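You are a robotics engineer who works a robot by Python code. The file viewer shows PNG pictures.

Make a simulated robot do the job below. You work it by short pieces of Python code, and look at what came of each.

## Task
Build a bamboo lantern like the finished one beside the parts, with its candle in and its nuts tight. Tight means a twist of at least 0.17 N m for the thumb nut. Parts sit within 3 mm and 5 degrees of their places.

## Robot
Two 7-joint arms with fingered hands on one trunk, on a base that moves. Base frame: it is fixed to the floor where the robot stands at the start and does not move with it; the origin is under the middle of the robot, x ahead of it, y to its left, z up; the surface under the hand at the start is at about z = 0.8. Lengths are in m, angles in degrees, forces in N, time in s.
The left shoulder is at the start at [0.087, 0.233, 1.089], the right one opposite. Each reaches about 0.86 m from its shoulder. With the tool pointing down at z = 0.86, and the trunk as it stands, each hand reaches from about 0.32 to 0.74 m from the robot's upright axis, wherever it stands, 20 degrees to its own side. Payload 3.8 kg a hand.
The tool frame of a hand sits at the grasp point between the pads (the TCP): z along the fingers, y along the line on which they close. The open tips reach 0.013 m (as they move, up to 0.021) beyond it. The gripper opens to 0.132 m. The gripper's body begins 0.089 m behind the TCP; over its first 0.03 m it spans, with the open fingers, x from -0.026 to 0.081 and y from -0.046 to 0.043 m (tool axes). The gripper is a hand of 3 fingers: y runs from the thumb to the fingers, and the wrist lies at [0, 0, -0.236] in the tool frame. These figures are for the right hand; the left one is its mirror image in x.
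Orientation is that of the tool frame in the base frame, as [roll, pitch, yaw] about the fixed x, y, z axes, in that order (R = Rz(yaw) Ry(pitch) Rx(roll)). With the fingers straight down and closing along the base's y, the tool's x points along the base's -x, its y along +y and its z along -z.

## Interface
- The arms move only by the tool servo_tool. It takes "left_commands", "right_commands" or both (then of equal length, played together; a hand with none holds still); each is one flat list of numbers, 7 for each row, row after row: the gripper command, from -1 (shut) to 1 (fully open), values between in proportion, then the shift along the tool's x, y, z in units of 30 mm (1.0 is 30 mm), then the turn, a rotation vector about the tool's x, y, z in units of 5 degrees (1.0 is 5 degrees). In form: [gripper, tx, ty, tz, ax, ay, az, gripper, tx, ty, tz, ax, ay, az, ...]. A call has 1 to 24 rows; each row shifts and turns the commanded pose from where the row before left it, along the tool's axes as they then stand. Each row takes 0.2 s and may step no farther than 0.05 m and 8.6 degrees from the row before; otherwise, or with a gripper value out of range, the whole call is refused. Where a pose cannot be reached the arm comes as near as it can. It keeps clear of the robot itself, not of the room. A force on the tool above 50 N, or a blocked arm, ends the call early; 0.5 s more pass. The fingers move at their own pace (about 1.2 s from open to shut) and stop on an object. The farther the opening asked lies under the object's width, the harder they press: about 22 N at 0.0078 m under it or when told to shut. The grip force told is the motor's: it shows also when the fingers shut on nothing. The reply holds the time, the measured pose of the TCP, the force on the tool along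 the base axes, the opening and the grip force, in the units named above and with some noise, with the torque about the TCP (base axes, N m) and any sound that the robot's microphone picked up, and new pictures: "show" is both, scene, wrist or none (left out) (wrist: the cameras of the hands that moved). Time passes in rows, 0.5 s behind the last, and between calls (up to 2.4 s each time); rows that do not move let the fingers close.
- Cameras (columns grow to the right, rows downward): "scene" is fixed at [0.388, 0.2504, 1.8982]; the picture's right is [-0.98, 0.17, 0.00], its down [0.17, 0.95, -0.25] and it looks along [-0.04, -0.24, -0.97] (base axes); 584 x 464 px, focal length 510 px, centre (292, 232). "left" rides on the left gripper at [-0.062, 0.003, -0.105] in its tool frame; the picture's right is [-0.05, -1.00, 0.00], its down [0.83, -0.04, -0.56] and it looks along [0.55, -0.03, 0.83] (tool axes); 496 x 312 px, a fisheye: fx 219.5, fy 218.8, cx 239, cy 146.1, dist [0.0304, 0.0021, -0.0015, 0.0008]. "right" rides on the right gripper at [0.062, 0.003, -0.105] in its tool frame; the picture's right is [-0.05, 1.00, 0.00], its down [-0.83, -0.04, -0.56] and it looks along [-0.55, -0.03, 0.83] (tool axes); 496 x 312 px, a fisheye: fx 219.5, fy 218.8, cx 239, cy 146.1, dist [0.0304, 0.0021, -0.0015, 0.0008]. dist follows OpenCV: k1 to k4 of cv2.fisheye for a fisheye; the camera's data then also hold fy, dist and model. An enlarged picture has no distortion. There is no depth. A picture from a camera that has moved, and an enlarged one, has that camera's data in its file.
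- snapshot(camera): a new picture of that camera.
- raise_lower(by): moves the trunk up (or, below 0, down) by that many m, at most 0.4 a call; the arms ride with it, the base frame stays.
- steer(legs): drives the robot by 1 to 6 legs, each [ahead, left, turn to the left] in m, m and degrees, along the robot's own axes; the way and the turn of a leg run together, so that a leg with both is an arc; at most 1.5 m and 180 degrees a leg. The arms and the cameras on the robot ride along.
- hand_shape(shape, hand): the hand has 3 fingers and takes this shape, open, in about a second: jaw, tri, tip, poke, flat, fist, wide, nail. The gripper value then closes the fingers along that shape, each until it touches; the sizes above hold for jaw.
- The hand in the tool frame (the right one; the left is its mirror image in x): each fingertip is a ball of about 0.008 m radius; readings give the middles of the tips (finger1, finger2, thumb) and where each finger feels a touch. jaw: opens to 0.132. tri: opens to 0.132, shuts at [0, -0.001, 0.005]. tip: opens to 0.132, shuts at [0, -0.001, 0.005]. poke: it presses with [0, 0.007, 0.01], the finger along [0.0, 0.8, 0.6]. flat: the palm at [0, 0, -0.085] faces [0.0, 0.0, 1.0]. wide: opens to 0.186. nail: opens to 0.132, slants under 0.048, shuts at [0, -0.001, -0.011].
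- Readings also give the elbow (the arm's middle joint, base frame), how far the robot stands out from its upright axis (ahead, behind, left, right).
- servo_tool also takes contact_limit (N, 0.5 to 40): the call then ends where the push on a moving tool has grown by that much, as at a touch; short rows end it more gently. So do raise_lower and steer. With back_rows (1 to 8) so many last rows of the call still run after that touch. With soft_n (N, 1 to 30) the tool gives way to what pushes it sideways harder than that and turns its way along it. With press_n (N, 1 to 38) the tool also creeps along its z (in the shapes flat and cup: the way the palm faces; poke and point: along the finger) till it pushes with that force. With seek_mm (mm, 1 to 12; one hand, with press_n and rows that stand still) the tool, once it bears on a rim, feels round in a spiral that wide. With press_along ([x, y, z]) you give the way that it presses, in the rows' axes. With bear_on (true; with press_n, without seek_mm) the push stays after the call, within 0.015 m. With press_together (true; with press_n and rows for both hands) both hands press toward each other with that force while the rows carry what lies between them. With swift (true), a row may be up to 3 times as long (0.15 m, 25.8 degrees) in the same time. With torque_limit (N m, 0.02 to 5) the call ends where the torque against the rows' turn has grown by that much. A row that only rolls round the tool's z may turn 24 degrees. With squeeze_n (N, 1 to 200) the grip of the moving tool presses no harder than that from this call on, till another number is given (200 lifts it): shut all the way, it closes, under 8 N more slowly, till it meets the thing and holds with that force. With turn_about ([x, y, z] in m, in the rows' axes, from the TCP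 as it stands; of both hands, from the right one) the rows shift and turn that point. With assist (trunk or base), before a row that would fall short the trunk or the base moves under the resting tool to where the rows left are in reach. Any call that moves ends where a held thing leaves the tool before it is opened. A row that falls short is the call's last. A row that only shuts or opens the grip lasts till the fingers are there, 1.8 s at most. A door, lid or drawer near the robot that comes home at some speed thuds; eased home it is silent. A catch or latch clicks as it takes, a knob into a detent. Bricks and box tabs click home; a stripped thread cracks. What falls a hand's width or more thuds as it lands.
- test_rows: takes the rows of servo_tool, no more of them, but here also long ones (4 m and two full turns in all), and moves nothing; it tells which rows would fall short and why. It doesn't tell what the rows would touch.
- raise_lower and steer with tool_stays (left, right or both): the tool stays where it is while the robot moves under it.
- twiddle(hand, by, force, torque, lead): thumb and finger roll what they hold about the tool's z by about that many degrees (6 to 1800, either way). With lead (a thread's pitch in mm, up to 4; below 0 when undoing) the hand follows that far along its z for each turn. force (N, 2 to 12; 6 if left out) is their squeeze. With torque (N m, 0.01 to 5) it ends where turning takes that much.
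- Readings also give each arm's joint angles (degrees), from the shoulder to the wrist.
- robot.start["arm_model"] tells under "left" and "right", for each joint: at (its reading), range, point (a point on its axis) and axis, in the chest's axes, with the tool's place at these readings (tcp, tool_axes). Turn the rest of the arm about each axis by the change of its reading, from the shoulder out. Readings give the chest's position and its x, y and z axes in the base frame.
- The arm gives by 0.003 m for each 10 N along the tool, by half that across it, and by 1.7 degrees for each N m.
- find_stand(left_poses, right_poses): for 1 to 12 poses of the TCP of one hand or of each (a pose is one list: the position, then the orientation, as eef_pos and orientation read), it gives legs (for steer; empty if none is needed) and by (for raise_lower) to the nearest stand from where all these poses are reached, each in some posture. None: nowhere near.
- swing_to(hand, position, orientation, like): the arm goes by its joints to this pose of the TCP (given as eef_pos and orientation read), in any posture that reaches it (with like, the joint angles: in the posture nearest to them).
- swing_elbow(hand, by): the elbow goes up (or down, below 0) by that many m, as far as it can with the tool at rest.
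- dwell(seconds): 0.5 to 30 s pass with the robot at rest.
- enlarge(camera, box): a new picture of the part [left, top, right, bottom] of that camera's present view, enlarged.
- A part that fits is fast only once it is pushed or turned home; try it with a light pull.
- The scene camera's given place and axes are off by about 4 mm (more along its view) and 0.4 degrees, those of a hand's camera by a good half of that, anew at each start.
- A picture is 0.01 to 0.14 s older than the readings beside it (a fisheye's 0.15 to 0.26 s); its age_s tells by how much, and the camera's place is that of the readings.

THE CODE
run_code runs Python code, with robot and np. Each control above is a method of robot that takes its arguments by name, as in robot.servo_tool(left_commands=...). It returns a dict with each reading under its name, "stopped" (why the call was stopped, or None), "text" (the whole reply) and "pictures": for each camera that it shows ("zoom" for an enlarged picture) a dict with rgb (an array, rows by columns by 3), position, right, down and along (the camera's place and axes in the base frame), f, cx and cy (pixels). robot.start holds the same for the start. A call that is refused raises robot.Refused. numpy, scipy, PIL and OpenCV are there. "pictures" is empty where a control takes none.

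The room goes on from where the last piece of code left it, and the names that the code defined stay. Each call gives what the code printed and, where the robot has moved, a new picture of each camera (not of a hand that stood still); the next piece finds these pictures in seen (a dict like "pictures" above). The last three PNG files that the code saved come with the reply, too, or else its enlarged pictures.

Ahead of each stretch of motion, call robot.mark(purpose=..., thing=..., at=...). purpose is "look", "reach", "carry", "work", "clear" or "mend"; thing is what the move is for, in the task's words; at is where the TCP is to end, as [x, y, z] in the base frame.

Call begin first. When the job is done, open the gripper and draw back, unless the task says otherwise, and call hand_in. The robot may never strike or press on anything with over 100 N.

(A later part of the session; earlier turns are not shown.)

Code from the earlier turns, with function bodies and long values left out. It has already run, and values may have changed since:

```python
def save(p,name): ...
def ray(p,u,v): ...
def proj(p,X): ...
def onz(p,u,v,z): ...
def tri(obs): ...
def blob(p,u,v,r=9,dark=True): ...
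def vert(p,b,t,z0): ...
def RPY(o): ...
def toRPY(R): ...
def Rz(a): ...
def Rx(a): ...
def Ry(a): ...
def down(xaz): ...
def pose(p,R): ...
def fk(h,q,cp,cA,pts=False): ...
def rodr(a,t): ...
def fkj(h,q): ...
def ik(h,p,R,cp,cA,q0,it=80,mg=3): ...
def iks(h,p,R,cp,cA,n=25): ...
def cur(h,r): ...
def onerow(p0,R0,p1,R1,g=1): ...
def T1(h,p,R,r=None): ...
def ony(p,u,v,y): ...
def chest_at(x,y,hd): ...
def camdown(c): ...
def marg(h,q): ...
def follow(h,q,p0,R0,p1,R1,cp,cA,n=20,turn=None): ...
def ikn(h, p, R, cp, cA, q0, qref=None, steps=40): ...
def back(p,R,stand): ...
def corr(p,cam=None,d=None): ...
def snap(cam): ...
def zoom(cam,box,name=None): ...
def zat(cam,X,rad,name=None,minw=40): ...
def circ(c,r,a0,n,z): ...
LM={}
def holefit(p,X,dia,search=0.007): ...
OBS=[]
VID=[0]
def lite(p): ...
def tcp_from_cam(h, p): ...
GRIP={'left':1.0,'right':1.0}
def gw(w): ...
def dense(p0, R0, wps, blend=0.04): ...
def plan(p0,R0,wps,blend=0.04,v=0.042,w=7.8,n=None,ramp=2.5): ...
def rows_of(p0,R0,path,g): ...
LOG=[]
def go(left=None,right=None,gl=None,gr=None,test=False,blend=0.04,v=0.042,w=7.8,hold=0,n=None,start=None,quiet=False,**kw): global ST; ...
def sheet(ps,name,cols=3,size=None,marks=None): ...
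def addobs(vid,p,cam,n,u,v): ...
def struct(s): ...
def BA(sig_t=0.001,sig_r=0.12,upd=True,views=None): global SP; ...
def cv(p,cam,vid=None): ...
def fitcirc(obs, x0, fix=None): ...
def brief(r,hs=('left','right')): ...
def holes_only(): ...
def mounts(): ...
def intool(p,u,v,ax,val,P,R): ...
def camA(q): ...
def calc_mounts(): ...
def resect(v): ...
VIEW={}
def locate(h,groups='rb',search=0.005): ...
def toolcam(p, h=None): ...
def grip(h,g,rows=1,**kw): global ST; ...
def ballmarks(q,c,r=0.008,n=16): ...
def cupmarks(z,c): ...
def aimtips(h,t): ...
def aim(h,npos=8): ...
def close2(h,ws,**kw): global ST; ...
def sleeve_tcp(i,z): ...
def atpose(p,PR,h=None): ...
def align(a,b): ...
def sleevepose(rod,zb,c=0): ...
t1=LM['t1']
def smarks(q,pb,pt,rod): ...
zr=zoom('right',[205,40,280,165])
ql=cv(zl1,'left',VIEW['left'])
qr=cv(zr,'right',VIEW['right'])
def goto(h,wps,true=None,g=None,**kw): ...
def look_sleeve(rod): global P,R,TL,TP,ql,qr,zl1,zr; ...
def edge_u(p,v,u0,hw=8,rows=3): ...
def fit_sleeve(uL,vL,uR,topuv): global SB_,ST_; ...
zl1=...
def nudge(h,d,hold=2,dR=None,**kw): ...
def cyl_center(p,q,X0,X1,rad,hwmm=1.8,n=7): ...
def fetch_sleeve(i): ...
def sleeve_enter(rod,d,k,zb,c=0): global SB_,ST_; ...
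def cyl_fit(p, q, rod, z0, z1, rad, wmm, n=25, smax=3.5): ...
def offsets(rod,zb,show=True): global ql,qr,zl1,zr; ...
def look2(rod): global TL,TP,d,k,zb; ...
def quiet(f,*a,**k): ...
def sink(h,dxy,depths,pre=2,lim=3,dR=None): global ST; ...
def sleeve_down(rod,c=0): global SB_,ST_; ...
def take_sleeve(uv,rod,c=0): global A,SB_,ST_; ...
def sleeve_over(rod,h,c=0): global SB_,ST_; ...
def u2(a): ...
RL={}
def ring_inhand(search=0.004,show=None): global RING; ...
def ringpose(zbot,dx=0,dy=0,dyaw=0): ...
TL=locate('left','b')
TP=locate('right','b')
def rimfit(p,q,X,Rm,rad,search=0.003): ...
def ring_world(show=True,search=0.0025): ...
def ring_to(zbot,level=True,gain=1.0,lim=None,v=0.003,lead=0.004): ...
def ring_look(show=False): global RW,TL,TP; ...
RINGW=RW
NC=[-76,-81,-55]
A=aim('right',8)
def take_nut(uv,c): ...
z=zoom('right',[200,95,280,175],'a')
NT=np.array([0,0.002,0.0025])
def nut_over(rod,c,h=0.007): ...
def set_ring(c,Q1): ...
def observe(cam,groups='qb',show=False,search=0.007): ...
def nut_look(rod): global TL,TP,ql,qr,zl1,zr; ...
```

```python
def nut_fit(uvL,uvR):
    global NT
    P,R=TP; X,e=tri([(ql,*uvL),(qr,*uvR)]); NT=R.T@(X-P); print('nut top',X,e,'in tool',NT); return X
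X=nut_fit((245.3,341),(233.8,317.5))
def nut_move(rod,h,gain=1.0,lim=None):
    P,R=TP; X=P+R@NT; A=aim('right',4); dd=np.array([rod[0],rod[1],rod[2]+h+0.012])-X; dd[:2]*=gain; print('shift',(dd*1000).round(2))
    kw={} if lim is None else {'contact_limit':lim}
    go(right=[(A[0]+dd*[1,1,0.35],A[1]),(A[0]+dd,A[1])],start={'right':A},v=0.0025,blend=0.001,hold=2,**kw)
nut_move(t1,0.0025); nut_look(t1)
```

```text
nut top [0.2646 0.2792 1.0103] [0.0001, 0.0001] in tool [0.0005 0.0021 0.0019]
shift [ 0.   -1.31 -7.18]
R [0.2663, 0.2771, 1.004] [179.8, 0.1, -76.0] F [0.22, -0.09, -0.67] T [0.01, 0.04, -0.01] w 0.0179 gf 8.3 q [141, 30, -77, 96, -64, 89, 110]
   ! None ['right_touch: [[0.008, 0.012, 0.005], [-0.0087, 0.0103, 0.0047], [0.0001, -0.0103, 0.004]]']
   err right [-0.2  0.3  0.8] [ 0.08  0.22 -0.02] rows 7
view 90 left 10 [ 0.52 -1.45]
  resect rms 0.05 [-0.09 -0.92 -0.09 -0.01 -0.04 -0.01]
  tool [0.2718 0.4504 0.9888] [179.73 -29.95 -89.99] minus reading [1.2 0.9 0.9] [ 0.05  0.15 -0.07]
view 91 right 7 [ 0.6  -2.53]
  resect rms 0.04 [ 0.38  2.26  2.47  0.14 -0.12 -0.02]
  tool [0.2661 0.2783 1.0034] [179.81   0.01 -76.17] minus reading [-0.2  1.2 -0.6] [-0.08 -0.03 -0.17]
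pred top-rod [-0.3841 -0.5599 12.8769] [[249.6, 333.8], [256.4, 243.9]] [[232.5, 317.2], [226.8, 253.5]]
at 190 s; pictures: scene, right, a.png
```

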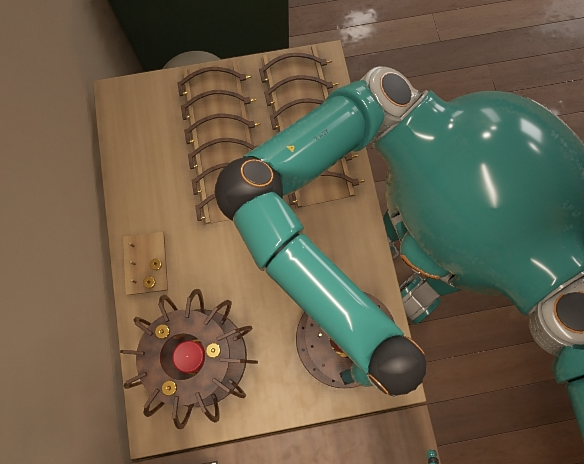

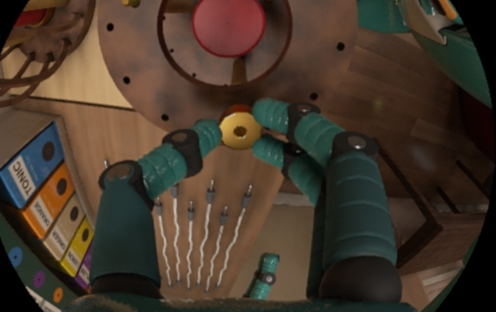

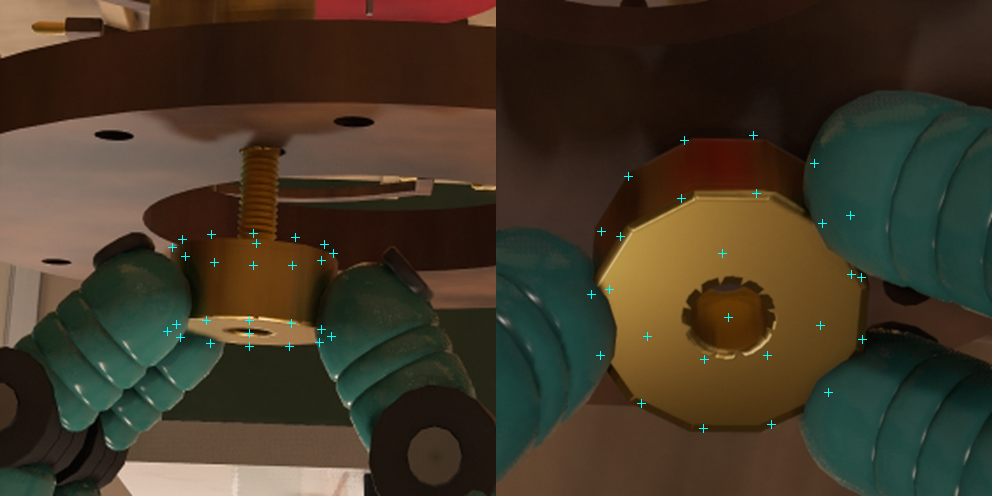

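```python
X=nut_fit((250.5,332.3),(233.8,317.5)); dxy=(t1-X)[:2]*1000; print(dxy)
ok=sink('right',dxy*0.8,[0.7,1.5,2.5,4,6,8,10,12],pre=1,lim=3)
nut_look(t1)
```

```text
nut top [0.2642 0.2774 1.0014] [0.0001, 0.0001] in tool [0.0004 0.002  0.0021]
[0.3941 0.452 ]
  aim [0.2664 0.2771 1.0032]
R [0.2669, 0.2768, 0.9906] [179.8, 0.1, -76.0] F [-0.4, -0.4, 0.2] T [0.02, 0.0, 0.03] w 0.0179 gf 7.7 q [140, 30, -78, 96, -65, 88, 110]
   ! None ['right_touch: [[0.0083, 0.0121, 0.0039], [-0.01, 0.0095, 0.0049], [0.0009, -0.0097, 0.0042]]']
view 92 left 10 [ 0.46 -1.23]
  resect rms 0.05 [-0.11 -0.82 -0.03 -0.01 -0.04 -0.01]
  tool [0.2718 0.4504 0.9887] [179.74 -29.96 -89.98] minus reading [1.2 0.8 0.8] [ 0.04  0.14 -0.07]
view 93 right 10 [ 0.3  -2.04]
  resect rms 0.04 [ 0.83  3.23 -1.07  0.12 -0.11 -0.09]
  tool [0.2664 0.2784 0.9931] [179.78   0.   -76.16] minus reading [-0.5  1.6  2.5] [-0.1  -0.   -0.16]
pred top-rod [-0.0719 -0.322   2.35  ] [[245.6, 328.4], [246.8, 311.9]] [[232.4, 317.2], [230.8, 306.9]]
at 192 s; pictures: scene, right, a.png
```

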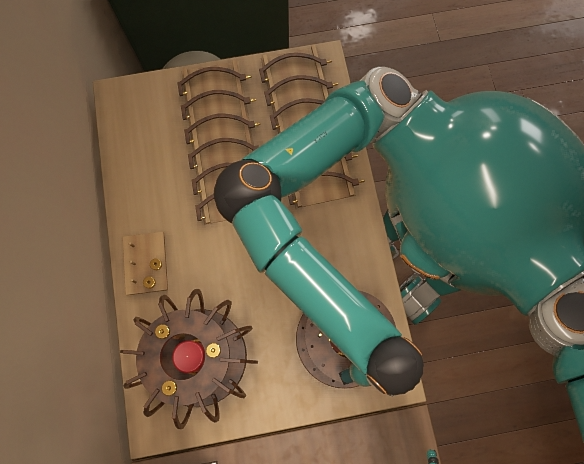

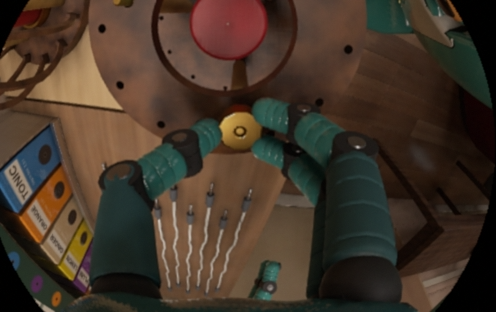

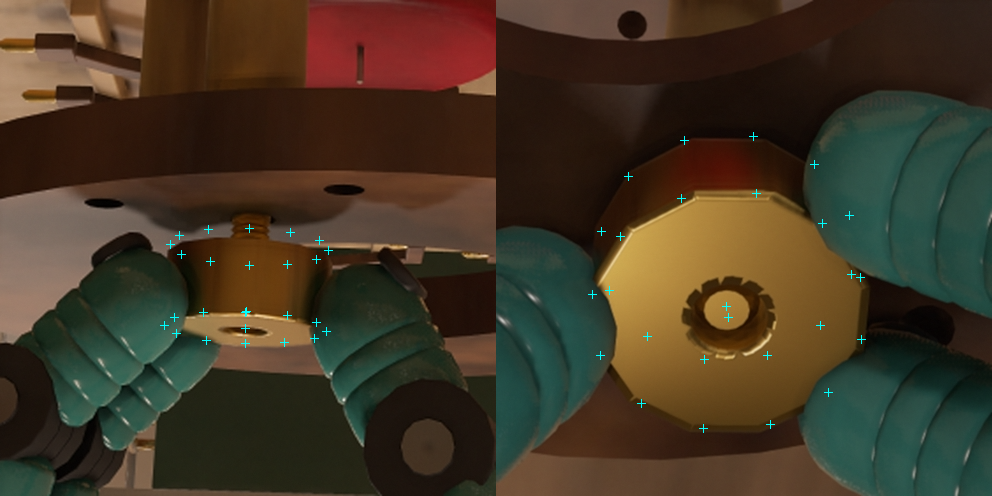

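```python
ok=sink('right',[0,0.2],[0.6,1.2,2,3,4,5,6],pre=0,lim=3)
nut_look(t1)
```

```text
aim [0.2667 0.2773 0.9912]
R [0.2665, 0.2767, 0.9903] [179.8, 0.1, -76.0] F [0.2, 0.7, 1.6] T [0.01, -0.01, -0.01] w 0.0185 gf 7.6 q [140, 30, -78, 96, -66, 88, 110]
   ! stopped in row 5 (right hand): the force on the tool changed by as much as was asked; the commanded pose now lies on the row's line, as far along as the tool got ['right_touch: [[0.0078, 0.0104, 0.0036], [-0.0089, 0.0102, 0.0043], [0.0003, -0.0112, 0.0046]]', "stopped in row 5 (right hand): the force on the tool changed by as much as was asked; the commanded pose now lies on the row's line, as far along as the tool got"]
view 94 left 10 [ 0.45 -1.77]
  resect rms 0.05 [ 0.   -1.17 -0.1  -0.02 -0.04 -0.02]
  tool [0.2718 0.4504 0.9886] [179.72 -29.97 -89.98] minus reading [1.2 0.9 0.7] [ 0.03  0.16 -0.07]
view 95 right 11 [ 0.62 -2.01]
  resect rms 0.04 [ 0.78  2.53  0.34  0.12 -0.09 -0.06]
  tool [0.266  0.2785 0.9912] [179.81   0.01 -76.17] minus reading [-0.5  1.8  0.9] [-0.09 -0.03 -0.17]
pred top-rod [-0.509  -0.1795  0.5048] [[248.1, 329.7], [251.7, 326.2]] [[232.4, 317.2], [226.3, 315.1]]
at 193 s; pictures: scene, a.png
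```

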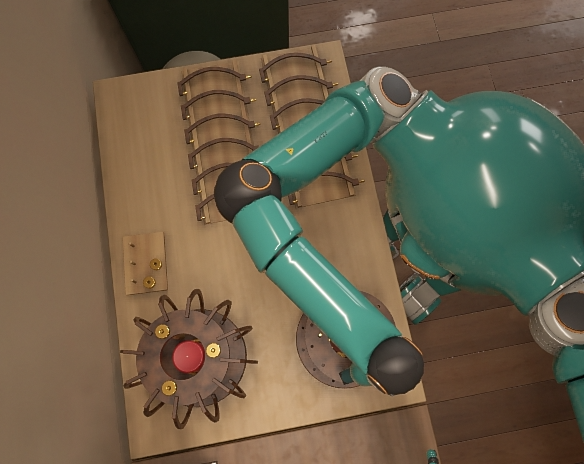

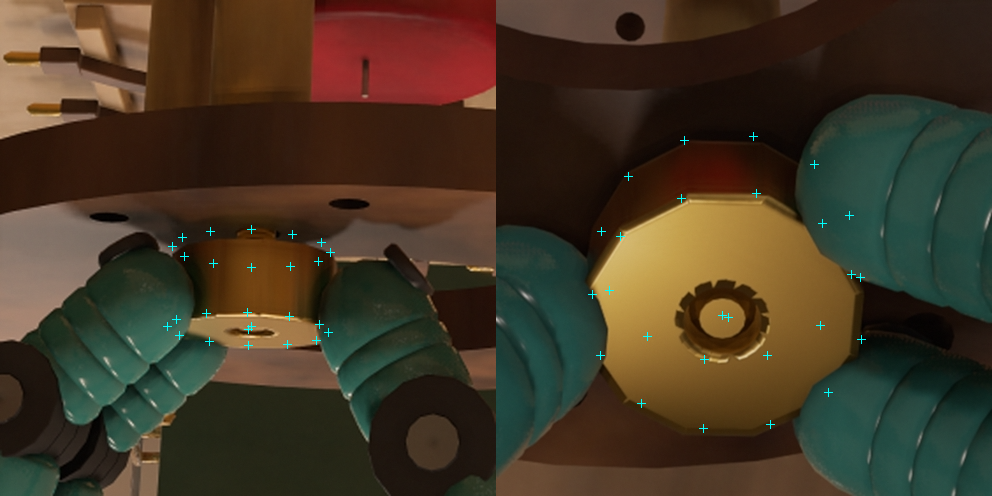

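```python
robot.mark(purpose='work',thing='thumb nut',at=[float(t1[0]),float(t1[1]),0.99])
ST=robot.twiddle(hand='right',by=360,force=7,torque=0.12,lead=1.0); LOG.append(ST['text']); brief(ST,['right']); print(ST['clock'],ST['right_fingertips'])
TL=locate('left','b'); zl1=zat('left',t1-[0,0,0.008],0.022,minw=30); ql=cv(zl1,'left',VIEW['left'])
M=np.vstack([circ(t1,0.012,0,12,0.975),circ(t1,0.012,0,12,0.987)])
sheet([zl1,zoom('right',[195,85,290,170])],'a',marks=[proj(ql,M),None])
```

```text
R [0.2639, 0.2759, 0.9896] [179.9, -0.3, -75.9] F [0.16, -0.39, -0.14] T [0.0, 0.0, -0.02] w 0.0278 gf 0.0 q [135, 28, -72, 96, -70, 94, 113]
   ! None ['fingers rolled: 360.0', 'strokes: 3']
218.9 [[0.012, 0.0212, 0.005], [-0.0118, 0.0206, 0.0051], [0.0004, -0.0213, 0.0039]]
view 96 left 10 [ 0.41 -1.45]
  resect rms 0.05 [-0.07 -0.95 -0.04 -0.01 -0.03 -0.01]
  tool [0.2718 0.4504 0.9887] [179.74 -29.96 -89.98] minus reading [1.2 0.9 0.8] [ 0.04  0.14 -0.06]
at 219 s; pictures: scene, right, a.png
```

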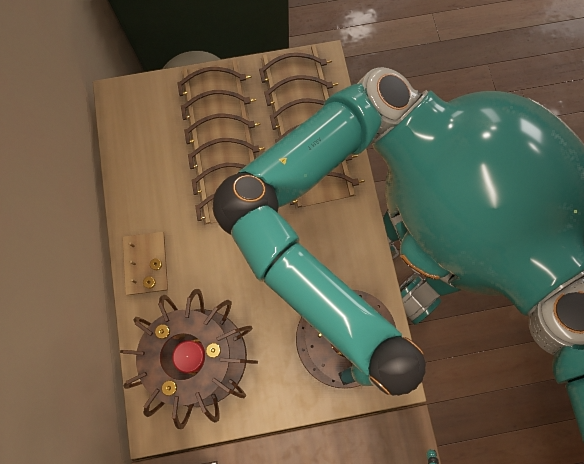

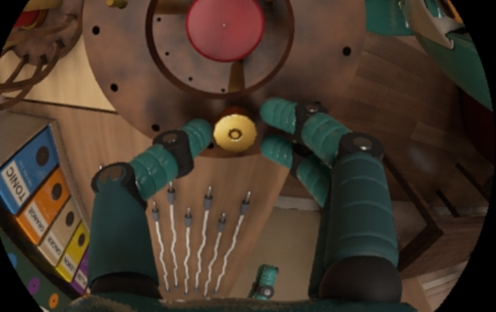

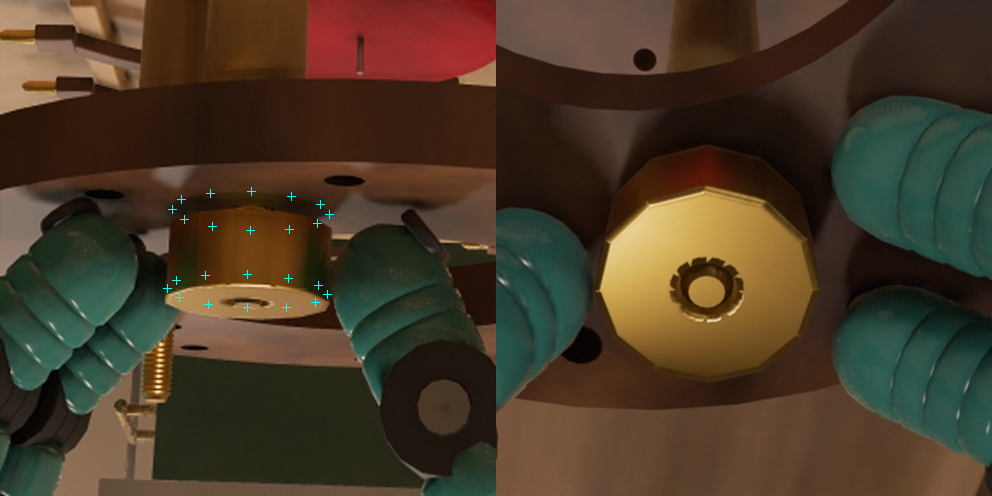

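```python
TP=locate('right','qb'); P,R=TP; print('rod in tool',R.T@(t1-P)); print([l for l in ST['text'].split('\n') if 'allow' in l])
A=aim('right',8); print(A[0],toRPY(A[1]))
```

```text
view 97 right 7 [ 0.8  -2.97]
  resect rms 0.03 [ 0.75  2.81  0.92 -0.01 -0.06 -0.05]
  tool [0.2639 0.2775 0.9895] [179.74  -0.46 -75.91] minus reading [ 0.   1.6 -0.1] [-0.19  0.12 -0.02]
rod in tool [-0.0002 -0.0008  0.0008]
[]
[0.2647 0.2766 0.9899] [179.9271  -0.3996 -75.9439]
at 219 s; pictures: scene, 2144_zoom.png, 2146_zoom.png, 2148_zoom.png
```

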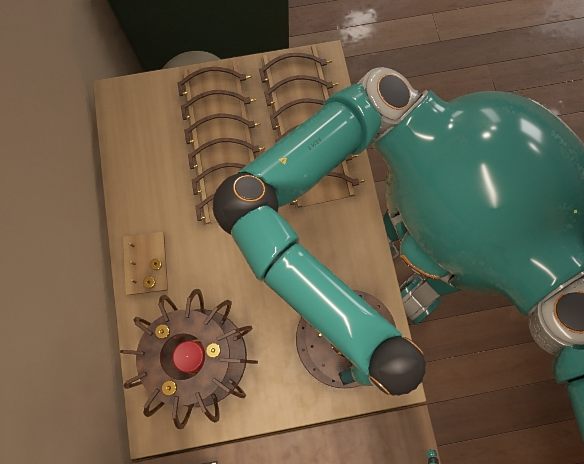

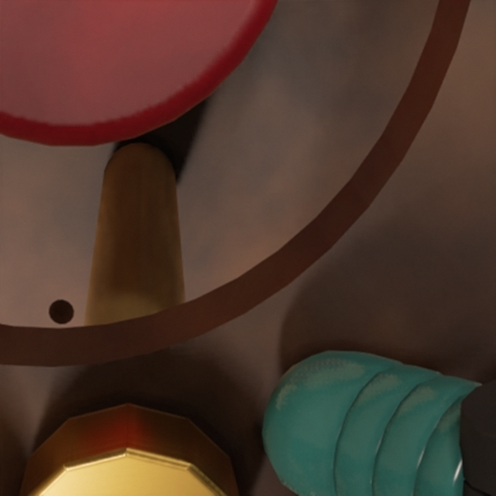

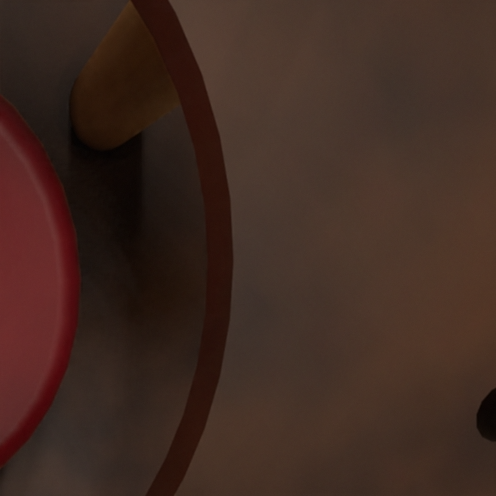

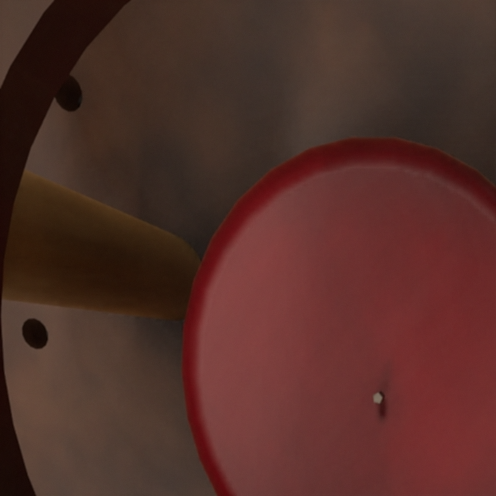

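```python
def roll(deg,g,step=24,**kw):
    global ST
    n=int(np.ceil(abs(deg)/step-1e-9)); w=np.ones(n)
    if n>=6 and step>12: 
        n+=1; w=np.ones(n); w[0]=w[-1]=0.5
    a=w/w.sum()*deg
    ST=robot.servo_tool(right_commands=sum([[float(g),0,0,0,0,0,float(x)/5] for x in a],[]),**kw); GRIP['right']=g; LOG.append(ST['text']); brief(ST,['right']); return ST
def nut_pic(rod,name='a'):
    global TL
    TL=quiet(locate,'left','b'); zl1=zat('left',rod-[0,0,0.008],0.022,minw=30); ql=cv(zl1,'left',VIEW['left'])
    M=np.vstack([circ(rod,0.012,0,12,0.975),circ(rod,0.012,0,12,0.987)]); print('left tool',TL[0],toRPY(TL[1]).round(2))
    sheet([zl1,zoom('right',[195,85,290,170])],name,marks=[proj(ql,M),None])
q7=ST['right_joint angles'][6]
roll(-(q7+155),gw(0.031))
close2('right',[0.021,0.010],squeeze_n=10)
roll(312,GRIP['right'],torque_limit=0.12)
nut_pic(t1)
```

```text
R [0.2644, 0.2763, 0.9894] [-179.5, -0.1, -168.3] F [-0.1, -0.8, 0.9] T [-0.04, 0.02, 0.03] w 0.0317 gf 0.1 q [129, 26, -64, 96, -75, 100, -153]
R [0.2655, 0.2752, 0.9894] [-179.3, -0.1, -168.5] F [0.13, -0.52, -0.06] T [0.01, -0.03, -0.04] w 0.0203 gf 9.4 q [129, 26, -64, 96, -75, 100, -153]
   ! None ['right_touch: [[0.0079, 0.01, 0.0046], [-0.0062, 0.0119, 0.0043], [-0.0006, -0.0117, 0.0033]]']
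   tips [[0.0119, 0.0149, 0.0038], [-0.0121, 0.0162, 0.0041], [0.0002, -0.018, 0.0024]]
R [0.2658, 0.2757, 0.989] [-179.9, -0.3, -120.3] F [2.1, 0.1, -0.4] T [0.01, 0.0, 0.05] w 0.0184 gf 10.2 q [156, 30, -98, 97, -50, 73, 146]
   ! None ['right_touch: [[0.0069, 0.0099, 0.0044], [-0.0067, 0.01, 0.0044], [-0.0003, -0.011, 0.0025]]']
left tool [0.2721 0.4503 0.9885] [179.69 -29.98 -89.88]
at 226 s; pictures: scene, right, a.png
```

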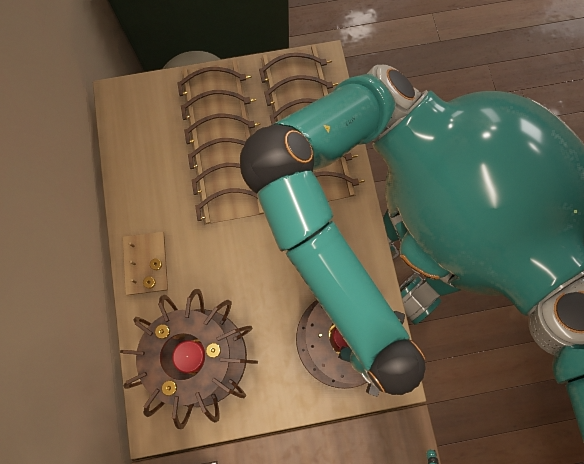

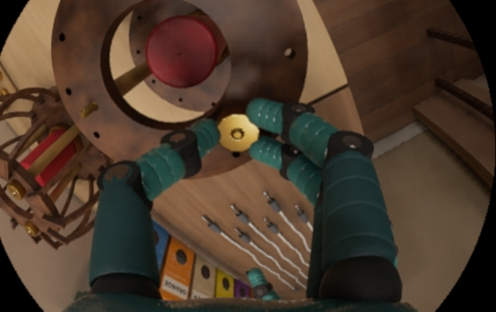

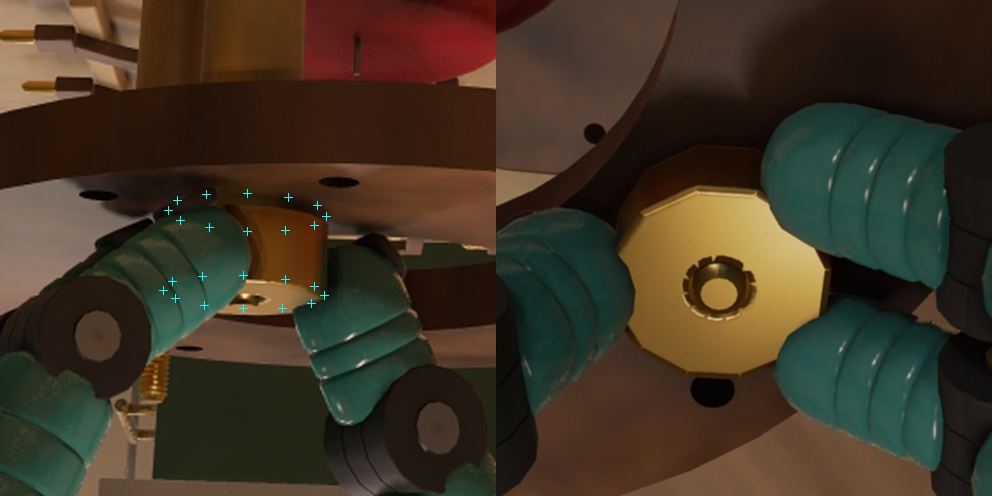

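```python
grip('right',gw(0.031))
roll(-300,gw(0.031))
close2('right',[0.021,0.010],squeeze_n=12)
roll(300,GRIP['right'],step=16,torque_limit=0.12)
nut_pic(t1)
```

```text
R [0.2646, 0.2766, 0.9902] [-179.8, -0.2, -120.3] F [1.02, -0.1, -0.8] T [-0.01, -0.04, 0.01] w 0.0309 gf 0.1 q [156, 30, -98, 97, -50, 73, 146]
   tips [[0.0119, 0.0229, 0.0046], [-0.012, 0.0236, 0.0053], [-0.0005, -0.0241, 0.004]]
R [0.2649, 0.2767, 0.9894] [-179.8, 0.1, 179.9] F [-0.4, 0.4, -0.5] T [-0.03, -0.01, -0.02] w 0.031 gf 0.0 q [128, 26, -63, 97, -76, 101, -140]
R [0.2651, 0.2766, 0.9891] [-179.7, 0.1, 179.7] F [0.1, -0.18, 0.07] T [0.02, -0.03, 0.01] w 0.0188 gf 8.0 q [128, 26, -63, 97, -76, 101, -140]
   ! None ['right_touch: [[0.0079, 0.0108, 0.0056], [-0.008, 0.0091, 0.0041], [0.002, -0.0119, 0.0026]]']
   tips [[0.0111, 0.0159, 0.0054], [-0.0122, 0.0153, 0.004], [-0.0006, -0.0176, 0.0036]]
R [0.2659, 0.276, 0.9919] [-179.8, -0.3, -120.2] F [0.5, -2.2, 5.8] T [0.01, -0.01, 0.02] w 0.0177 gf 7.8 q [155, 31, -97, 96, -51, 74, 146]
   ! None ['right_touch: [[0.007, 0.0109, 0.0064], [-0.0084, 0.0098, 0.0058], [0.0013, -0.0112, 0.006]]']
left tool [0.2721 0.4498 0.9897] [179.82 -29.9  -89.99]
at 236 s; pictures: scene, right, a.png
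```

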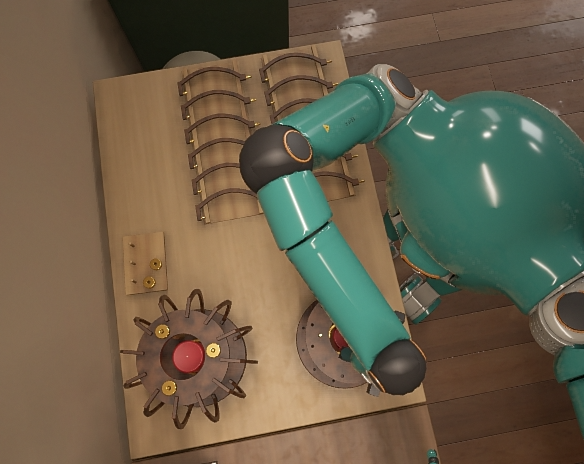

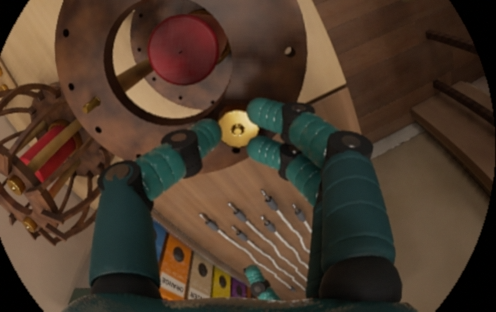

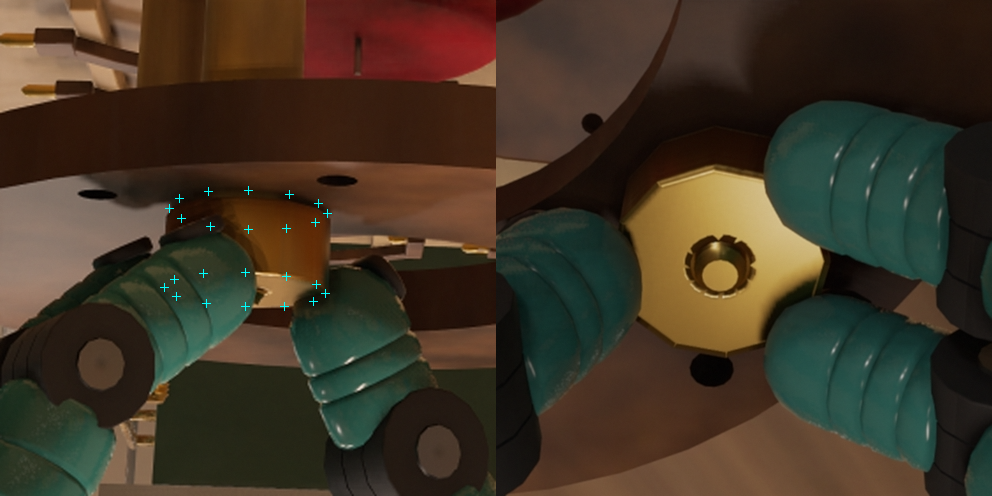

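```python
grip('right',gw(0.031))
roll(-170,gw(0.031))
A=aim('right',4); print(A[0],toRPY(A[1]))
ST=robot.servo_tool(right_commands=[GRIP['right'],0,0,0,0,0,0]*3,press_n=3); brief(ST,['right'])
ST=robot.servo_tool(right_commands=[gw(0.008),0,0,0,0,0,0]*2,press_n=3,squeeze_n=16); GRIP['right']=gw(0.008); brief(ST,['right']); print(ST['right_fingertips'])
nut_pic(t1)
```

```text
R [0.2656, 0.2766, 0.9941] [-179.8, -0.2, -120.5] F [-0.26, -0.08, 0.51] T [-0.02, -0.01, 0.0] w 0.0311 gf 0.0 q [156, 31, -97, 96, -51, 74, 146]
   tips [[0.0121, 0.0243, 0.0047], [-0.0116, 0.0219, 0.0057], [0.0001, -0.0237, 0.004]]
R [0.2653, 0.2766, 0.9902] [179.8, 0.3, 50.1] F [-0.2, -1.0, -0.4] T [-0.02, -0.01, 0.0] w 0.0318 gf 0.0 q [136, 29, -72, 96, -69, 93, -14]
[0.2647 0.2766 0.9898] [179.7237   0.2855  49.7805]
R [0.2653, 0.2773, 0.9887] [179.8, 0.2, 49.8] F [-0.01, -0.09, 1.97] T [0.01, -0.03, -0.01] w 0.032 gf 0.0 q [136, 29, -73, 96, -69, 93, -13]
   ! None ['right_touch: [[0.0119, 0.0227, 0.0138], -, [-0.0007, -0.0268, 0.0144]]']
R [0.2643, 0.2782, 0.9874] [180.0, 0.3, 49.9] F [-2.11, 2.01, 0.26] T [0.04, 0.03, 0.03] w 0.0228 gf 16.2 q [136, 29, -73, 96, -69, 93, -13]
   ! None ['right_touch: [[0.0074, 0.0108, 0.0028], [-0.009, 0.0102, 0.0038], [0.0013, -0.0121, 0.0042]]']
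[[0.0122, 0.0154, 0.0021], [-0.0122, 0.0148, 0.0044], [-0.0002, -0.0176, 0.0034]]
left tool [0.2714 0.4507 0.989 ] [179.77 -29.95 -89.94]
at 242 s; pictures: scene, right, a.png
```

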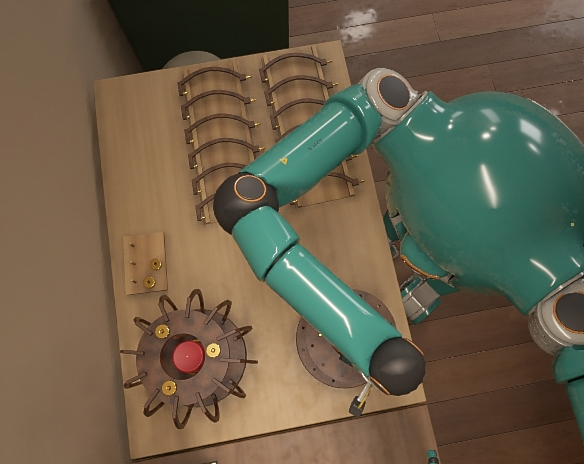

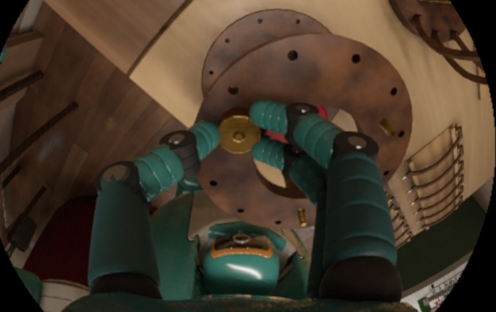

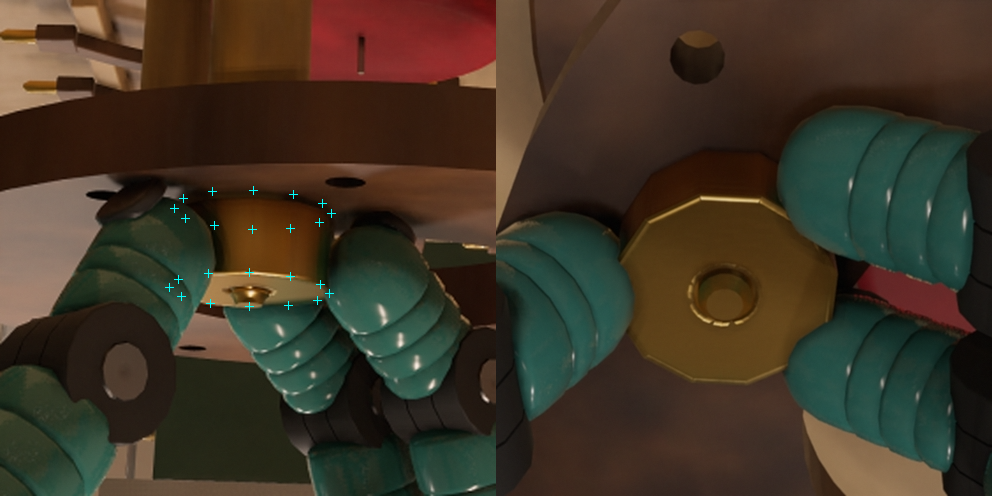

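```python
roll(150,GRIP['right'],step=6.5,torque_limit=0.24)
ST=robot.dwell(seconds=0.5); brief(ST,['right'])
nut_pic(t1)
```

```text
R [0.2656, 0.2763, 0.9875] [179.9, -0.3, -100.4] F [3.4, -0.9, 0.7] T [0.0, -0.02, 0.02] w 0.0208 gf 15.7 q [151, 31, -92, 97, -55, 77, 129]
   ! None ['right_touch: [[0.0067, 0.0129, 0.0044], [-0.0083, 0.0091, 0.0056], [0.0013, -0.0117, 0.0036]]']
R [0.2656, 0.2763, 0.9875] [179.9, -0.3, -100.4] F [3.07, -0.92, 0.68] T [0.02, -0.03, 0.04] w 0.0208 gf 16.0 q [151, 31, -92, 97, -55, 77, 129]
   ! None ['right_touch: [[0.0069, 0.0127, 0.0043], [-0.0086, 0.0099, 0.0058], [0.0015, -0.0121, 0.0044]]']
left tool [0.2716 0.4504 0.9888] [179.68 -29.95 -89.75]
at 248 s; pictures: scene, right, a.png
```

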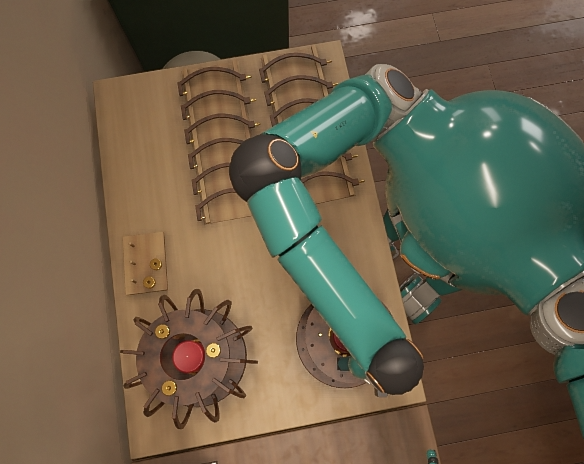

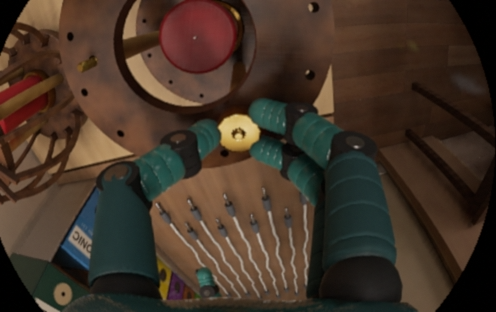

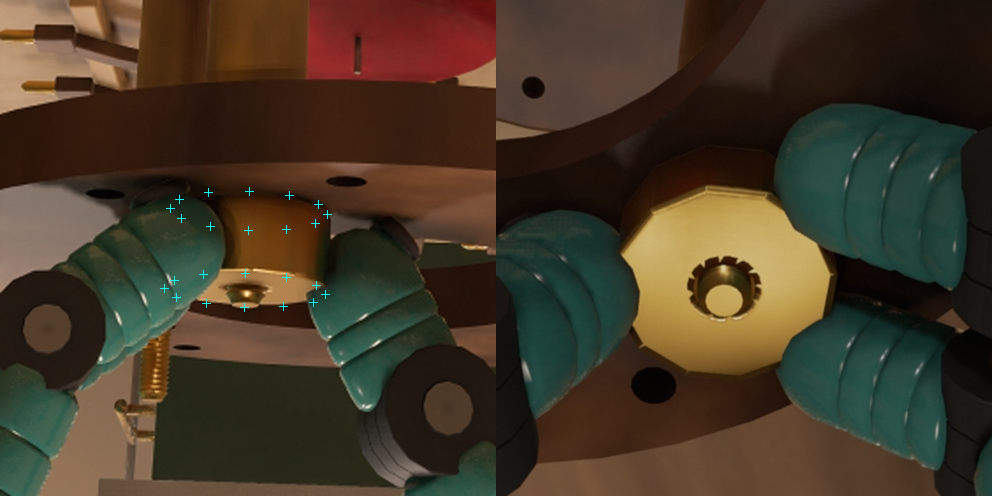

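```python
def regrip(back,sq=16):
    global ST
    g=gw(0.031); n=int(np.ceil(back/24))+1; w=np.ones(n); w[0]=w[-1]=0.5; a=w/w.sum()*back
    rows=[g,0,0,-0.05,0,0,0]+[g,0,0,0,0,0,0]+sum([[g,0,0,0,0,0,-float(x)/5] for x in a],[])
    ST=robot.servo_tool(right_commands=rows); GRIP['right']=g
    ST=robot.servo_tool(right_commands=[g,0,0,0,0,0,0]*3,press_n=3)
    ST=robot.servo_tool(right_commands=[gw(0.008),0,0,0,0,0,0]*2,press_n=3,squeeze_n=sq); GRIP['right']=gw(0.008); brief(ST,['right'])
regrip(190)
roll(190,GRIP['right'],step=8,torque_limit=0.24)
ST=robot.dwell(seconds=0.5); brief(ST,['right'])
nut_pic(t1)
```

```text
R [0.264, 0.2776, 0.9863] [-179.9, 0.5, 90.0] F [-3.26, 0.42, 0.31] T [-0.02, 0.03, 0.0] w 0.0205 gf 16.3 q [131, 27, -68, 96, -73, 97, -52]
   ! None ['right_touch: [[0.0066, 0.0099, 0.0036], [-0.008, 0.0111, 0.004], [0.0004, -0.0108, 0.004]]']
R [0.2674, 0.2773, 0.9863] [-179.9, -0.7, -100.5] F [2.3, -3.0, 0.6] T [-0.03, -0.01, 0.02] w 0.0197 gf 15.9 q [150, 31, -91, 97, -56, 79, 130]
   ! None ['right_touch: [[0.0066, 0.0103, 0.0046], [-0.0076, 0.0112, 0.0043], [-0.0001, -0.011, 0.0041]]']
R [0.2674, 0.2773, 0.9863] [-180.0, -0.7, -100.6] F [1.79, -3.02, 0.2] T [0.01, -0.02, 0.05] w 0.0197 gf 15.8 q [150, 31, -91, 97, -56, 79, 130]
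   ! None ['right_touch: [[0.007, 0.0101, 0.0043], [-0.0082, 0.0115, 0.0038], [0.0, -0.0105, 0.0046]]']
left tool [0.2716 0.4501 0.9889] [179.67 -29.94 -89.71]
at 259 s; pictures: scene, a.png
```

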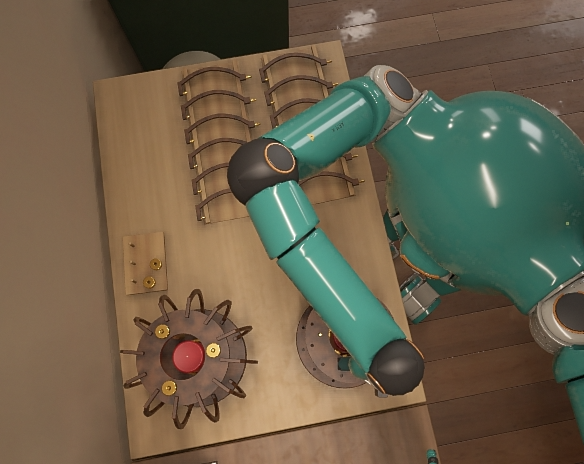

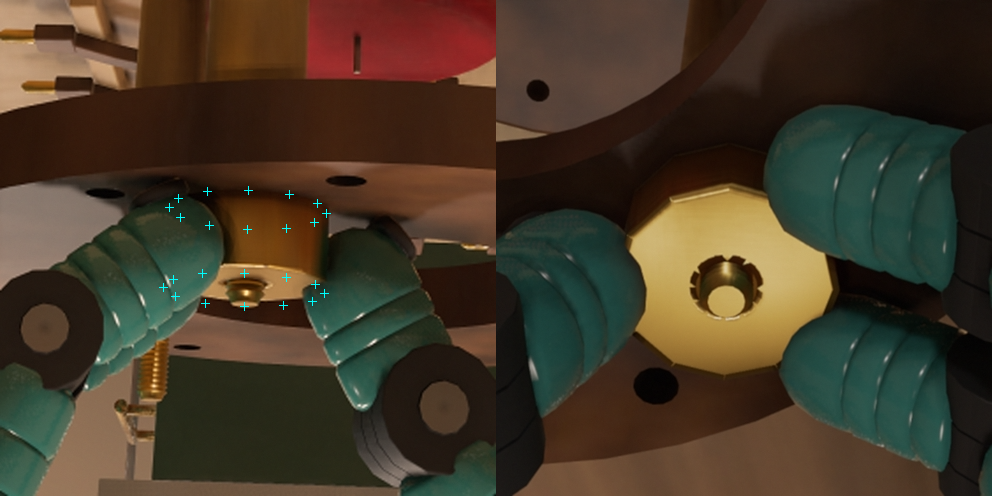

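```python
regrip(150)
roll(170,GRIP['right'],step=7.5,torque_limit=0.24)
ST=robot.dwell(seconds=0.5); brief(ST,['right'])
nut_pic(t1)
```

```text
R [0.263, 0.2783, 0.987] [179.7, 0.3, 49.5] F [-1.37, 1.26, 0.32] T [0.0, 0.02, -0.04] w 0.0218 gf 16.1 q [134, 28, -71, 96, -71, 94, -12]
   ! None ['right_touch: [[0.0085, 0.0092, 0.0019], [-0.0067, 0.0115, 0.0031], [-0.0008, -0.0106, 0.0037]]']
R [0.2654, 0.2753, 0.9878] [-179.6, -0.4, -120.3] F [-0.8, -2.3, -0.2] T [-0.01, 0.09, 0.13] w 0.0191 gf 16.0 q [152, 31, -93, 97, -54, 77, 148]
   ! None ['right_touch: [[0.0074, 0.0101, 0.0114], [-0.0078, 0.0104, 0.0073], [0.0003, -0.0096, 0.0023]]']
R [0.2643, 0.2766, 0.9873] [-179.7, -0.4, -120.3] F [-0.33, -2.71, 0.19] T [-0.05, 0.12, 0.13] w 0.0176 gf 15.8 q [152, 31, -93, 97, -54, 77, 148]
   ! None ['right_touch: [[0.0065, 0.0102, 0.0103], [-0.0082, 0.0105, 0.0077], [-0.0002, -0.0093, 0.0031]]']
left tool [0.2706 0.4492 0.989 ] [179.71 -29.94 -89.36]
at 268 s; pictures: scene, right, a.png
```

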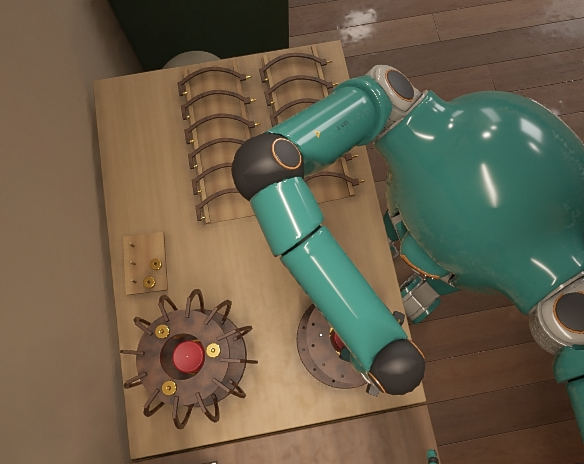

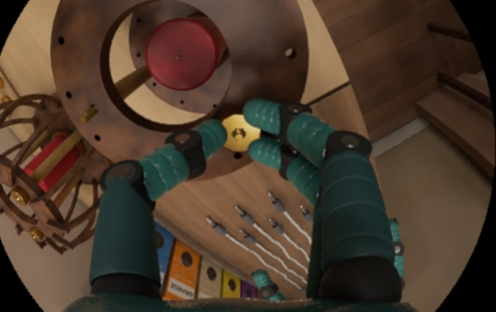

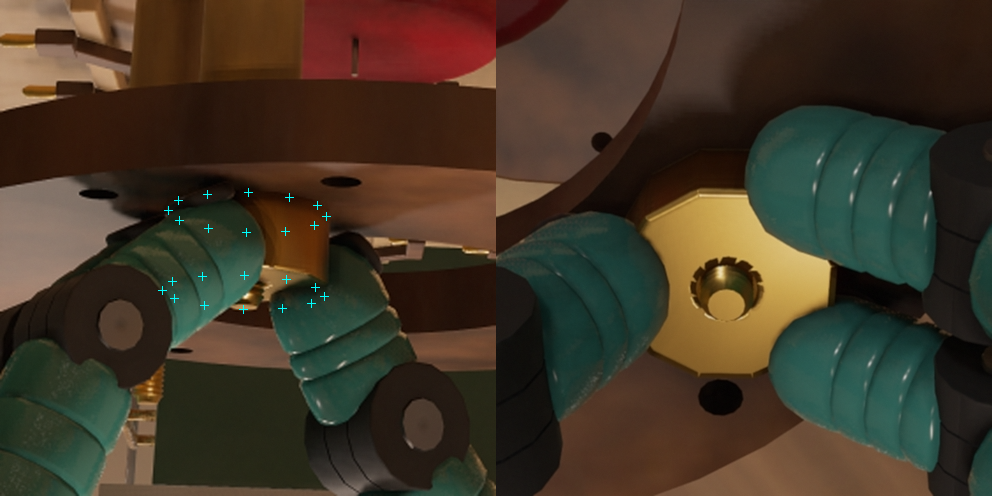

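```python
print(ST['right_fingertips']); 
for t in LOG[-8:]: print([l.split(': ')[1] for l in t.split('\n') if l.startswith(('clock','right_gripper','right_fingert','right_torque'))])
o=observe('scene','b',True,0.005)
```

```text
[[0.012, 0.012, 0.0037], [-0.0115, 0.0146, 0.0046], [0.0004, -0.0141, 0.0022]]
['230.7', '[-0.03, -0.01, -0.02]', '0.031', '[[0.0119, 0.0229, 0.0046], [-0.012, 0.0236, 0.0053], [-0.0005, -0.0241, 0.004]]']
['232.1', '[0.02, -0.03, 0.01]', '0.0188', '[[0.0111, 0.0159, 0.0054], [-0.0122, 0.0153, 0.004], [-0.0006, -0.0176, 0.0036]]']
['236.5', '[0.01, -0.01, 0.02]', '0.0177', '[[0.0123, 0.0144, 0.0047], [-0.0122, 0.0136, 0.0039], [0.0006, -0.0176, 0.0033]]']
['238.4', '[-0.02, -0.01, 0.0]', '0.0311', '[[0.0121, 0.0243, 0.0047], [-0.0116, 0.0219, 0.0057], [0.0001, -0.0237, 0.004]]']
['240.6', '[-0.02, -0.01, 0.0]', '0.0318', '[[0.0121, 0.0243, 0.0047], [-0.0121, 0.0225, 0.0047], [0.0001, -0.0237, 0.004]]']
['247.6', '[0.0, -0.02, 0.02]', '0.0208', '[[0.0122, 0.015, 0.0039], [-0.0122, 0.0148, 0.0044], [-0.0002, -0.0176, 0.0034]]']
['258.1', '[-0.03, -0.01, 0.02]', '0.0197', '[[0.0123, 0.0137, 0.0037], [-0.0115, 0.0149, 0.0038], [0.0001, -0.0159, 0.0031]]']
['267.5', '[-0.01, 0.09, 0.13]', '0.0191', '[[0.0126, 0.0118, 0.0029], [-0.0122, 0.013, 0.0029], [0.0004, -0.0129, 0.002]]']
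view 104 scene 4 {'b0': [-1.1, -0.0], 'b1': [-0.7, 0.4], 'b2': [-0.1, 0.8], 'b11': [-1.6, 0.1]}
at 268 s; pictures: 2273_zoom.png, 2275_zoom.png, 2277_zoom.png
```

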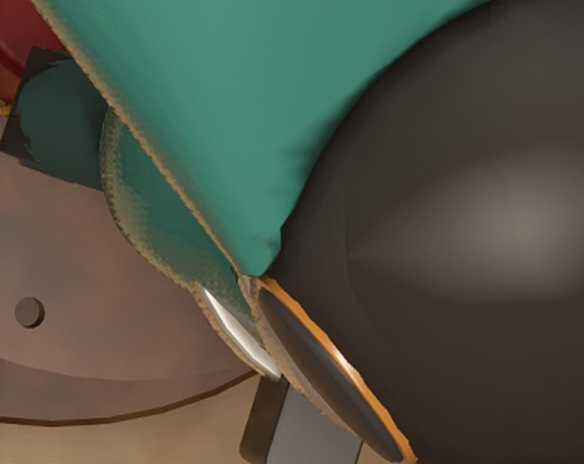

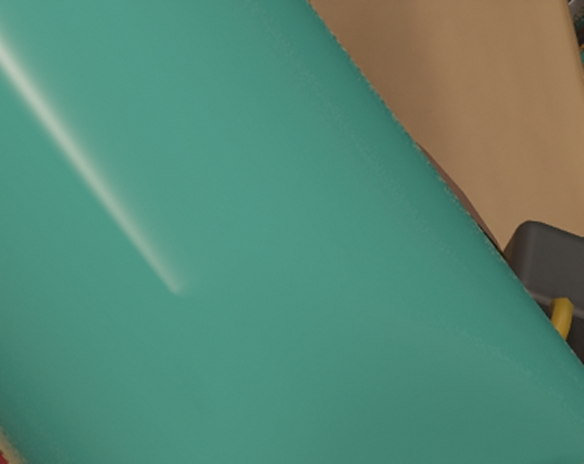

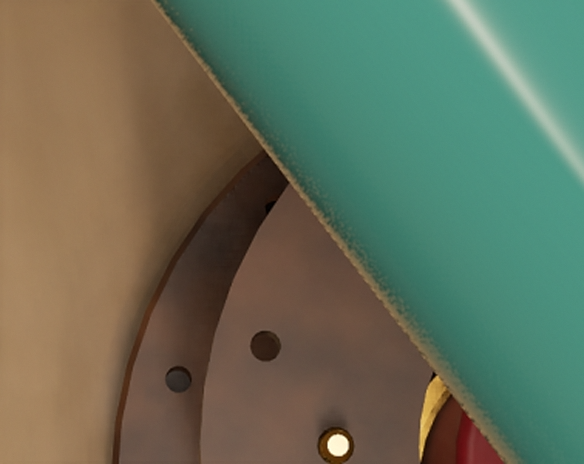

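```python
regrip(60,sq=200); print(ST['right_fingertips']); z1=zoom('right',[195,85,290,170])
ST=robot.dwell(seconds=0.5); brief(ST,['right'])
for i in range(4):
    roll(6,GRIP['right'],step=3,torque_limit=0.2); print('    ',ST['right_fingertips'])
    if ST['stopped'] or ST['right_torque'][2]>0.23: break
sheet([z1,zoom('right',[195,85,290,170])],'a')
```

```text
R [0.2652, 0.2778, 0.9878] [179.8, -0.3, -60.4] F [0.94, 0.61, 0.56] T [0.03, 0.07, -0.08] w 0.0187 gf 21.8 q [144, 30, -83, 96, -62, 84, 93]
   ! None ['right_touch: [[0.008, 0.0084, 0.0031], [-0.0068, 0.0121, 0.0109], [-0.0013, -0.0105, 0.0024]]']
[[0.0119, 0.0132, 0.0032], [-0.0116, 0.0135, 0.0044], [0.0001, -0.0142, 0.002]]
R [0.265, 0.2777, 0.9877] [179.8, -0.3, -60.4] F [2.59, 1.59, 2.33] T [0.01, 0.08, -0.05] w 0.0186 gf 21.8 q [144, 30, -83, 96, -62, 84, 93]
   ! None ['right_touch: [[0.0098, 0.0088, 0.0028], [-0.0065, 0.0115, 0.0098], [-0.0001, -0.0094, 0.0023]]']
R [0.2654, 0.2773, 0.9881] [179.9, -0.6, -66.2] F [-0.5, 0.0, 0.7] T [-0.03, 0.11, 0.13] w 0.0182 gf 22.0 q [144, 30, -84, 96, -62, 84, 98]
   ! None ['right_touch: [[0.0084, 0.0095, 0.003], [-0.0068, 0.0128, 0.0107], [-0.0002, -0.0094, 0.0032]]']
     [[0.0118, 0.0117, 0.003], [-0.0116, 0.0135, 0.0044], [0.0001, -0.0142, 0.002]]
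R [0.2672, 0.2769, 0.9877] [179.8, -0.2, -71.9] F [2.2, -1.3, 4.2] T [-0.12, 0.11, 0.12] w 0.0155 gf 21.1 q [145, 31, -84, 97, -61, 83, 104]
   ! None ['right_touch: [[0.0068, 0.0097, 0.012], [-0.0067, 0.0134, 0.0136], [0.0, -0.0112, 0.003]]']
     [[0.0129, 0.0111, 0.0042], [-0.0115, 0.0149, 0.0052], [0.0002, -0.0117, 0.0022]]
R [0.2662, 0.2779, 0.9905] [-179.5, -0.5, -77.9] F [3.7, -2.5, 9.1] T [0.06, -0.28, 0.15] w 0.0159 gf 22.0 q [146, 31, -85, 96, -60, 83, 109]
   ! None ['right_touch: [[0.0076, 0.0111, 0.013], [-0.0063, 0.0141, 0.0147], [0.0006, -0.0079, 0.0077]]']
     [[0.0125, 0.0134, 0.0047], [-0.0122, 0.0167, 0.0049], [-0.0002, -0.0085, -0.0008]]
R [0.266, 0.2774, 0.9905] [-179.4, -0.2, -84.2] F [4.6, -3.0, 12.5] T [0.0, -0.26, 0.16] w 0.016 gf 22.4 q [147, 31, -86, 96, -60, 82, 116]
   ! None ['right_touch: [[0.0064, 0.011, 0.0139], [-0.007, 0.0147, 0.0138], [0.0015, -0.0075, 0.0074]]']
     [[0.0125, 0.0134, 0.0047], [-0.0125, 0.0151, 0.0048], [-0.0002, -0.0085, -0.0008]]
at 276 s; pictures: scene, right, a.png
```

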